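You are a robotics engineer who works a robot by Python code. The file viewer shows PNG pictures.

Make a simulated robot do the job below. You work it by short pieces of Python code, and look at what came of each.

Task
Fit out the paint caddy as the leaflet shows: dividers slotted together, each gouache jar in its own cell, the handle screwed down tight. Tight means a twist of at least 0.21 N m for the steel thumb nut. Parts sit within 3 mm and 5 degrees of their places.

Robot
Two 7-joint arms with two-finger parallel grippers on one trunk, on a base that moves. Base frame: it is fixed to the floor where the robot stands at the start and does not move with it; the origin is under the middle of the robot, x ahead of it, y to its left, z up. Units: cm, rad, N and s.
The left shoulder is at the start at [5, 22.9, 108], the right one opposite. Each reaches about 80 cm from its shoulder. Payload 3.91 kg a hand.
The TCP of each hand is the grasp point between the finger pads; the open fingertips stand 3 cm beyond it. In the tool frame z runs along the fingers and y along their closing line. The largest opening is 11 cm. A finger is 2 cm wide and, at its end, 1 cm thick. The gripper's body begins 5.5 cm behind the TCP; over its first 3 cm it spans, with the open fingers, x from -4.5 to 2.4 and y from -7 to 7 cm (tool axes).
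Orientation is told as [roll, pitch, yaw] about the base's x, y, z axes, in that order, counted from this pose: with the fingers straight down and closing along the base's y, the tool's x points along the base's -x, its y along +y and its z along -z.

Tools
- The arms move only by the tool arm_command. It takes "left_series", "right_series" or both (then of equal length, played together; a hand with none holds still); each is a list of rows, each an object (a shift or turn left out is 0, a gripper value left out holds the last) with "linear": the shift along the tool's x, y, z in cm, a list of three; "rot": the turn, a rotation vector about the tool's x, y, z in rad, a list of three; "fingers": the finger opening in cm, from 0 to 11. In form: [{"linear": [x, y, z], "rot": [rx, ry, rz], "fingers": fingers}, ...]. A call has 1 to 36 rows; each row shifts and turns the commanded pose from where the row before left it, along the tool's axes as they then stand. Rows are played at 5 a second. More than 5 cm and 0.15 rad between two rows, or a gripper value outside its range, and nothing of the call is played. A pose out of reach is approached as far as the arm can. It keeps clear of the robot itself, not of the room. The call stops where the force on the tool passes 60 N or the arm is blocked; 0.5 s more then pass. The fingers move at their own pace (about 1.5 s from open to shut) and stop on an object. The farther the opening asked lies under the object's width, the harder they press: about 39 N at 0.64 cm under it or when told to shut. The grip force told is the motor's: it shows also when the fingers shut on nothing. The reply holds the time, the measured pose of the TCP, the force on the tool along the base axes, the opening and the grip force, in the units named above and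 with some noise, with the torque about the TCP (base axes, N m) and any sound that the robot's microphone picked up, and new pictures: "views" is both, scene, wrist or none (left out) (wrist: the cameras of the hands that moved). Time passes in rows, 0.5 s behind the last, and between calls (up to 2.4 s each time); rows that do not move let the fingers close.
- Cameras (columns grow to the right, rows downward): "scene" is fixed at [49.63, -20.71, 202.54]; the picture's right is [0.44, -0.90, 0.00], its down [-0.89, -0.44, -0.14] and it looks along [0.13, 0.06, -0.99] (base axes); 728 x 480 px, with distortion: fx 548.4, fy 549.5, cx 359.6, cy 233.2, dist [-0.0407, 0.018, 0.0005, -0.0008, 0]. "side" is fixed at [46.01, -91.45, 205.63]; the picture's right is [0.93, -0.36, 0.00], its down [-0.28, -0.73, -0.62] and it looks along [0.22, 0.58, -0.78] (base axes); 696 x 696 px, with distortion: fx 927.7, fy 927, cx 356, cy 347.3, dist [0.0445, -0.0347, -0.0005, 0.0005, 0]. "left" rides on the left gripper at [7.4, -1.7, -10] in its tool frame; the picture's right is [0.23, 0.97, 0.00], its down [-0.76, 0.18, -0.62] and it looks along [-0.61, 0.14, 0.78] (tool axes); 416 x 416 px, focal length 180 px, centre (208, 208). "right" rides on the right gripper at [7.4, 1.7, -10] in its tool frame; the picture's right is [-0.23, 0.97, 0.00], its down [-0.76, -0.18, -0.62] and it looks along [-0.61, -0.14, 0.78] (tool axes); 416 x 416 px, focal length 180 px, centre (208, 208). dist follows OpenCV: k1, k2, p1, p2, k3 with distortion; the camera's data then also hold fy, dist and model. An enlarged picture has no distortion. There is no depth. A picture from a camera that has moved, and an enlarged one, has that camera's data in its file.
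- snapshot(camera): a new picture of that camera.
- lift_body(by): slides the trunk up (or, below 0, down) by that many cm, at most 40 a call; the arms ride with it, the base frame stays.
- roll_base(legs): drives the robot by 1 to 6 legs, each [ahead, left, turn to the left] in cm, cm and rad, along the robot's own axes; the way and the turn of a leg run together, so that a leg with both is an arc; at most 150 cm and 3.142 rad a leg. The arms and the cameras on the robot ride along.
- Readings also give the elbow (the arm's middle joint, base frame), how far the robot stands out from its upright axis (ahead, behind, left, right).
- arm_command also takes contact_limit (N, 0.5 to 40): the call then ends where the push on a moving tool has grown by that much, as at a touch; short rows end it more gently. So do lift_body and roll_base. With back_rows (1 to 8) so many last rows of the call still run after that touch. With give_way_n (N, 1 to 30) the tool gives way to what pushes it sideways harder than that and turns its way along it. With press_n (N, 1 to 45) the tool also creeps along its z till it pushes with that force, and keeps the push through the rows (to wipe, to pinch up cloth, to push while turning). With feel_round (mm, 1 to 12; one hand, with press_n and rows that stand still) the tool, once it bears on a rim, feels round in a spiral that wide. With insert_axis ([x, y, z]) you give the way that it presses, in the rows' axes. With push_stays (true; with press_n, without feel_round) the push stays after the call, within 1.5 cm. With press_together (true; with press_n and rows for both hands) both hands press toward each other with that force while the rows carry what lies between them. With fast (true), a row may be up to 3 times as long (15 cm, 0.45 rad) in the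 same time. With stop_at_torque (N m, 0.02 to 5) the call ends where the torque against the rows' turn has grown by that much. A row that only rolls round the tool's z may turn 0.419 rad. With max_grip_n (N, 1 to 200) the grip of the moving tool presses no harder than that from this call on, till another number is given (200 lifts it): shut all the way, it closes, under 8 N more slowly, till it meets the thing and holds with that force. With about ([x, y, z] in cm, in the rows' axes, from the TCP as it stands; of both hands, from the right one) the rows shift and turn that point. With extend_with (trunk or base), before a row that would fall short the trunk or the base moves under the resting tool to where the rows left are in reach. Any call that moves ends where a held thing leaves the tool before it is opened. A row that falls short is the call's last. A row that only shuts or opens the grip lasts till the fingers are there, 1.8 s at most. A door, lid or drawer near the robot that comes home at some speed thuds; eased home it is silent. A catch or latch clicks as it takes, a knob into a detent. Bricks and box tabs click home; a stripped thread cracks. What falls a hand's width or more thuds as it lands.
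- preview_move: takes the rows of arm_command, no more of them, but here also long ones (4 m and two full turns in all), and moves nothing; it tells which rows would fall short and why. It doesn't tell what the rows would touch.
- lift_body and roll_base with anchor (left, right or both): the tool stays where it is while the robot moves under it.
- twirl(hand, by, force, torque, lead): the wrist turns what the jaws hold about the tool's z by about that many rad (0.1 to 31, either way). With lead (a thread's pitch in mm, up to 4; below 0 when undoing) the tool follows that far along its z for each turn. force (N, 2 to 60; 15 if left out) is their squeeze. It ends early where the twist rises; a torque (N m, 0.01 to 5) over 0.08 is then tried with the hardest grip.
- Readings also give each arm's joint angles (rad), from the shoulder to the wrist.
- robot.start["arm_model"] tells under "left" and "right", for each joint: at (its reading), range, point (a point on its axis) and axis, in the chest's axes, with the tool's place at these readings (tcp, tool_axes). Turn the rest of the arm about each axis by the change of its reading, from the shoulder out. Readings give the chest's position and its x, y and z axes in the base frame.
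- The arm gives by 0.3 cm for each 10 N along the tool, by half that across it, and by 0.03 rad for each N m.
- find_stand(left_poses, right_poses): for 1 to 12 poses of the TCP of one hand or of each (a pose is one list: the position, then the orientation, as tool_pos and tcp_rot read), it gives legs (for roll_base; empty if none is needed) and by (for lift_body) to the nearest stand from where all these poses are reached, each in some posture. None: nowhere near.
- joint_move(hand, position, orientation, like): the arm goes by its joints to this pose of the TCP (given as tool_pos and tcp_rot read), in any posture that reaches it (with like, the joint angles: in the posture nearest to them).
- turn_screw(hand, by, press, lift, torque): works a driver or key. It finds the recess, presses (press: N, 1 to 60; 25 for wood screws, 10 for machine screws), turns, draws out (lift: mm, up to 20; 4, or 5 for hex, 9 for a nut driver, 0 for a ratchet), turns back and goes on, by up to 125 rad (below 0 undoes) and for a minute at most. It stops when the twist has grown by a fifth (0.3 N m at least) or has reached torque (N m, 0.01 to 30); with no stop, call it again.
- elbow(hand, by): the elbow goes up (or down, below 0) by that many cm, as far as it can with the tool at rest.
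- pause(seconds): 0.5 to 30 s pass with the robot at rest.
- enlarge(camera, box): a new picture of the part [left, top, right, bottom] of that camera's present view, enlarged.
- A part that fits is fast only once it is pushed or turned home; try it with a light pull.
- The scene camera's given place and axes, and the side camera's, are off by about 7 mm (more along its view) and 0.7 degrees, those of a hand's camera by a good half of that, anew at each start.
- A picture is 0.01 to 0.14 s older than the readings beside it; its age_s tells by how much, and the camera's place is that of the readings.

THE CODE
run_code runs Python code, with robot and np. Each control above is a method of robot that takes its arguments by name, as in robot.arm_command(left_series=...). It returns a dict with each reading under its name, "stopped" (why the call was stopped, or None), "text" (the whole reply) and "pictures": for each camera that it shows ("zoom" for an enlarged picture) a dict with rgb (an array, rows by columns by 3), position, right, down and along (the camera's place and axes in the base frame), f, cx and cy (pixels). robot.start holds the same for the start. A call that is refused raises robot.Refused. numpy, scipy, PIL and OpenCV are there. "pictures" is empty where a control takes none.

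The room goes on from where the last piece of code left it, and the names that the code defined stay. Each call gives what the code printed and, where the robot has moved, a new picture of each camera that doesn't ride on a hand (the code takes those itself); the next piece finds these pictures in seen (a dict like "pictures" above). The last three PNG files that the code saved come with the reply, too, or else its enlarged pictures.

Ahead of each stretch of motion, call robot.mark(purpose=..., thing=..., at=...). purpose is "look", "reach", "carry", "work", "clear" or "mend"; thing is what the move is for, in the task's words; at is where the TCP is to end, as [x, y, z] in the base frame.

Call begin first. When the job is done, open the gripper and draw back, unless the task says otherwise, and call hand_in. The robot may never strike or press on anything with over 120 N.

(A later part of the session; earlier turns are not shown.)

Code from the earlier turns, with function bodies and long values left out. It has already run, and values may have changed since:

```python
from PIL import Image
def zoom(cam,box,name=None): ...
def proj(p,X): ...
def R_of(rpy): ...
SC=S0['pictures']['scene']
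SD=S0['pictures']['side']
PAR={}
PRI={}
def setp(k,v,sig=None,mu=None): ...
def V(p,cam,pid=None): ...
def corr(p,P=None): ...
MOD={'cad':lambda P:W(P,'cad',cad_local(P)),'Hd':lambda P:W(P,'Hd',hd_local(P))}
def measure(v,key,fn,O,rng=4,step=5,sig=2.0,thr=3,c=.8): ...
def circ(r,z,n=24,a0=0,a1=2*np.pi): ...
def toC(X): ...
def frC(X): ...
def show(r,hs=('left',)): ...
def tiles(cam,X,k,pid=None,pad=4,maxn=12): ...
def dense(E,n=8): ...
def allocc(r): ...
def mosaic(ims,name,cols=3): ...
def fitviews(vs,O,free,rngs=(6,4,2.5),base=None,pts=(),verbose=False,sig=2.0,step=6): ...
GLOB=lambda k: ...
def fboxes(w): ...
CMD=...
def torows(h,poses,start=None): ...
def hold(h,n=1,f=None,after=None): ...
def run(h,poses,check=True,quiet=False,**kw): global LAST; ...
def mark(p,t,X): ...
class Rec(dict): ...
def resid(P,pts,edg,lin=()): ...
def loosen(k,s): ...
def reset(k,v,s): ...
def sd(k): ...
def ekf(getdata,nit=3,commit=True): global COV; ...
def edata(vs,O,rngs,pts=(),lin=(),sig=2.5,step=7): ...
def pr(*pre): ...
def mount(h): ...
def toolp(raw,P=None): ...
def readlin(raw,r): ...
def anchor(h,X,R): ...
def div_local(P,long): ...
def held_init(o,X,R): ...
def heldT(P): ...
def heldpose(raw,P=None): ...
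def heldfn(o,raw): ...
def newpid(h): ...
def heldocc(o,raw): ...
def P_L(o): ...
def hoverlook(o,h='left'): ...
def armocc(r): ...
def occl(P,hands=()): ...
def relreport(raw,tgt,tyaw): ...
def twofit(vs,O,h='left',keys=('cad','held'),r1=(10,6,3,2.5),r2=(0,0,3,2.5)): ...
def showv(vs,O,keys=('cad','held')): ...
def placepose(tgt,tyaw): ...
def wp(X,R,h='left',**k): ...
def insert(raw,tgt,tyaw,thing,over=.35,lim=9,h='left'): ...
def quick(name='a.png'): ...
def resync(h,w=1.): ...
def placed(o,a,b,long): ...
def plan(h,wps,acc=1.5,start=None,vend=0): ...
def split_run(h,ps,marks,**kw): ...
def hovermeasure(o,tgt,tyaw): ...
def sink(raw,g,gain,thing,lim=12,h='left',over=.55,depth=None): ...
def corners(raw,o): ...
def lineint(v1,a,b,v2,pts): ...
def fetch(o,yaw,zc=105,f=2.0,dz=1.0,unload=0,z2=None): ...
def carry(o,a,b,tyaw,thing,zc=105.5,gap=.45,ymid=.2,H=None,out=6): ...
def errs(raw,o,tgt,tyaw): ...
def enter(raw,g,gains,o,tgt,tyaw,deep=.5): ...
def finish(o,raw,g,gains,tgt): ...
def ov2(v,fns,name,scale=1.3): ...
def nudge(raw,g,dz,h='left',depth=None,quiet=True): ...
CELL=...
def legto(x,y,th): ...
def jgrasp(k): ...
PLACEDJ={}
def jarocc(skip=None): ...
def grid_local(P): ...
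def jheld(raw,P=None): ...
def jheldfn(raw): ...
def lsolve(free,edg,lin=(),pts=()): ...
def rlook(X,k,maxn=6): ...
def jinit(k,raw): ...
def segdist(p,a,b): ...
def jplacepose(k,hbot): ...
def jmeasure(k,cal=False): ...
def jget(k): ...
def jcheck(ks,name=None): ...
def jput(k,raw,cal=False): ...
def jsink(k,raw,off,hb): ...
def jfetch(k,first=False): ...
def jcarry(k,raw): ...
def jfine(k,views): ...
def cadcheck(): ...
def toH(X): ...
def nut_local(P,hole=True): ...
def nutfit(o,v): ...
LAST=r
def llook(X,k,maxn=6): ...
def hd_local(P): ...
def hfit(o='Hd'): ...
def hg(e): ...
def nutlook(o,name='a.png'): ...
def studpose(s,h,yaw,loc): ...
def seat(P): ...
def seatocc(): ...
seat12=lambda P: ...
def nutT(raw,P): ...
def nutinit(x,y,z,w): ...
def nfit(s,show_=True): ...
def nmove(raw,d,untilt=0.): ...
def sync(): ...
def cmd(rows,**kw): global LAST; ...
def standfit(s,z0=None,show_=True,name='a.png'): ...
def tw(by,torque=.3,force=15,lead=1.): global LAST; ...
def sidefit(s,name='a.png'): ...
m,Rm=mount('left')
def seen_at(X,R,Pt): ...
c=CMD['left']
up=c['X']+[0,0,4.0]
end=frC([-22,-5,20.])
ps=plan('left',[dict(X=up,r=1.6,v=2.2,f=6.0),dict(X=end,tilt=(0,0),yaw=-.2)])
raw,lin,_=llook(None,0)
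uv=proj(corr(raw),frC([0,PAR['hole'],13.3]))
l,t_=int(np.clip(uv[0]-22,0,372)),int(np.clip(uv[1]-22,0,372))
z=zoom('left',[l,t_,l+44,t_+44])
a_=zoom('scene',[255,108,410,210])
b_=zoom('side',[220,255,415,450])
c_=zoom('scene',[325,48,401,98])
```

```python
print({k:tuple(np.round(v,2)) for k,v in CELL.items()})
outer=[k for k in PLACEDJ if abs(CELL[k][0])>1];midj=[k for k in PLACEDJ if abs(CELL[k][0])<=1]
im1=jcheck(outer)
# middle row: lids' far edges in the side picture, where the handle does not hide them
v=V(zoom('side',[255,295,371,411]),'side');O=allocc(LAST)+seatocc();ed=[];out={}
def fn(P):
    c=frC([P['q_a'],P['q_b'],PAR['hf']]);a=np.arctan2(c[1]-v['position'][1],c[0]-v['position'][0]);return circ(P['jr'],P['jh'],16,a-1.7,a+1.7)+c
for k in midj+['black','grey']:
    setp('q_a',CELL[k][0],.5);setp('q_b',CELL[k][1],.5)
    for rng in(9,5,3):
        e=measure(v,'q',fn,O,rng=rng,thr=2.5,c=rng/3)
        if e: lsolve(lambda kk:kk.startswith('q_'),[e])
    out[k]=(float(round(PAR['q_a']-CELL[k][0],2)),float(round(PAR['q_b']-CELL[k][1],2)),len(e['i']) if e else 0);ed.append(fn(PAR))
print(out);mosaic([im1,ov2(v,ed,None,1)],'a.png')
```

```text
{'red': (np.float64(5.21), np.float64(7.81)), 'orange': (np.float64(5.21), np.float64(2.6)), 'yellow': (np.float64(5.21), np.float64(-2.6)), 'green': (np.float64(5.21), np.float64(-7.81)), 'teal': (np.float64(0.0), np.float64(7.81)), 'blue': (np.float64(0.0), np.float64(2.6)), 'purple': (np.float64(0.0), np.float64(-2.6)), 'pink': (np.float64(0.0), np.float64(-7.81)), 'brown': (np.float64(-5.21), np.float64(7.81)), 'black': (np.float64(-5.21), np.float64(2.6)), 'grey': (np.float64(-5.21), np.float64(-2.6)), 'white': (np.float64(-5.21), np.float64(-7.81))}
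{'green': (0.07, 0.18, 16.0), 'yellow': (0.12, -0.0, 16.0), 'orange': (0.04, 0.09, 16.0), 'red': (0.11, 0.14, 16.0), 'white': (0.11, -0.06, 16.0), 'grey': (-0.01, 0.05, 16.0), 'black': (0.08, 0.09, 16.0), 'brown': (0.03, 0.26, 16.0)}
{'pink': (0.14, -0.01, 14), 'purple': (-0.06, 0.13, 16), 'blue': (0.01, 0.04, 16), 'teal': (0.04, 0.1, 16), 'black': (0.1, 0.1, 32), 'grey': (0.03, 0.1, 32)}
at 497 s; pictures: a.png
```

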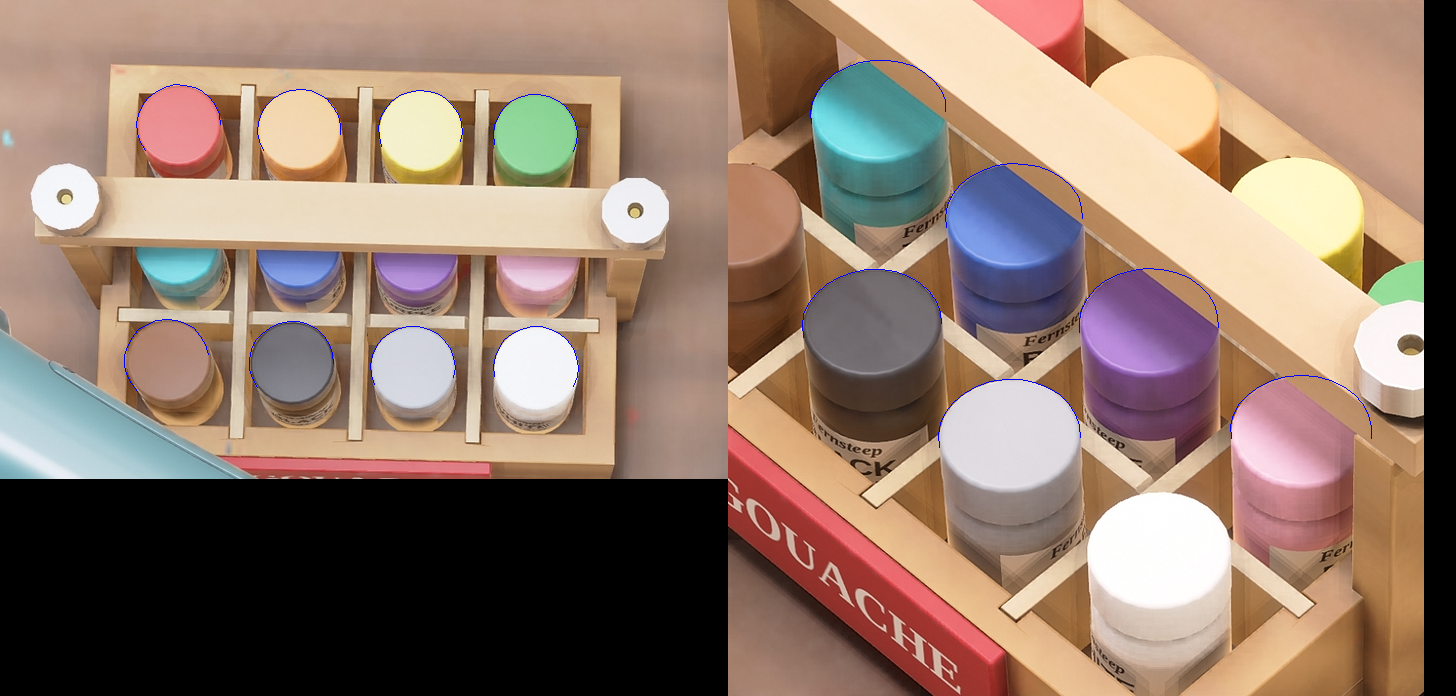

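```python
print({k:round(float(PAR[k]),3) for k in PAR if k.startswith(('j','c','g','L','W','w')) and '_' not in k})
try: print(jfine(['brown','green','red']))
except Exception as ex: print(ex)
```

```text
{'La': 8.813, 'Lb': 11.417, 'jr': 1.822, 'jh': 5.999}
jfine() missing 1 required positional argument: 'views'
at 497 s; pictures: none, as the robot has not moved
```

```python
def close(cam,Pt,w,h):
    uv=proj(corr(SC if cam=='scene' else SD),Pt);l,t_=int(uv[0]-w/2),int(uv[1]-h/2);return V(zoom(cam,[l,t_,l+w,t_+h]),cam)
# refit the caddy on close views of all four corners first
old=np.array([PAR['cad_x'],PAR['cad_y'],PAR['cad_yaw']]);O=allocc(LAST)+jarocc()+seatocc()
vs=[close(cam,frC([sa*5.2,sb*7.8,5.5]),*wh) for sa in(-1,1) for sb in(-1,1) for cam,wh in(('scene',(82,54)),('side',(76,76)))]
for k in('cad_x','cad_y','cad_yaw'): PRI[k]=(PAR[k],.5 if k!='cad_yaw' else .05)
for rng in(6,4):
    E=[e for v in vs for ob in('cad','grid') for e in[measure(v,ob,MOD[ob],O,rng=rng,thr=3,c=max(1,rng/3),step=8)] if e];lsolve(lambda k:k.startswith('cad_'),E)
print('refit',np.array([PAR['cad_x'],PAR['cad_y'],PAR['cad_yaw']])-old,PAR['cad_x'],PAR['cad_y'],PAR['cad_yaw'])
ims=[]
for k in('brown','green','red'):
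    Pt=frC([*CELL[k][:2],6.5]);views=[close('scene',Pt,61,40),close('side',Pt,58,58)]
    o=jfine(k,views)
    if k=='brown': ims+=[ov2(V({**v},v['cam']) if False else v,[MOD['cad'],MOD['grid'],circ(PAR['jr'],PAR['q_h'],24)+frC([PAR['q_a'],PAR['q_b'],0])],None,1) for v in views]
mosaic(ims,'a.png')
```

```text
refit [ 0.003 -0.003 -0.   ] 73.48159825544442 -3.6166098300768095 0.4362575668797886
brown 0.034 0.206 h 7.35 [66, 56]
green 0.038 0.195 h 7.39 [80, 83]
red 0.061 0.143 h 7.4 [80, 76]
at 497 s; pictures: a.png
```

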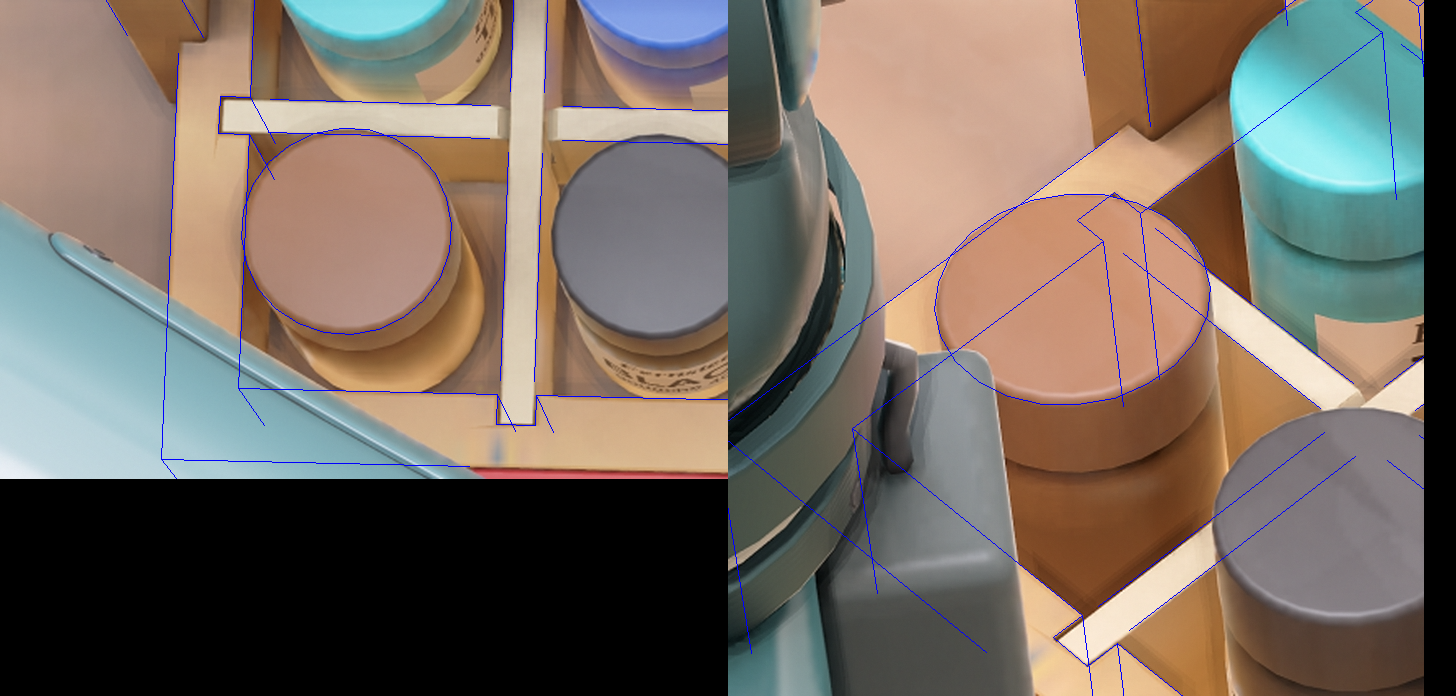

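Request:
hand_in()

```text
Handed in.
```

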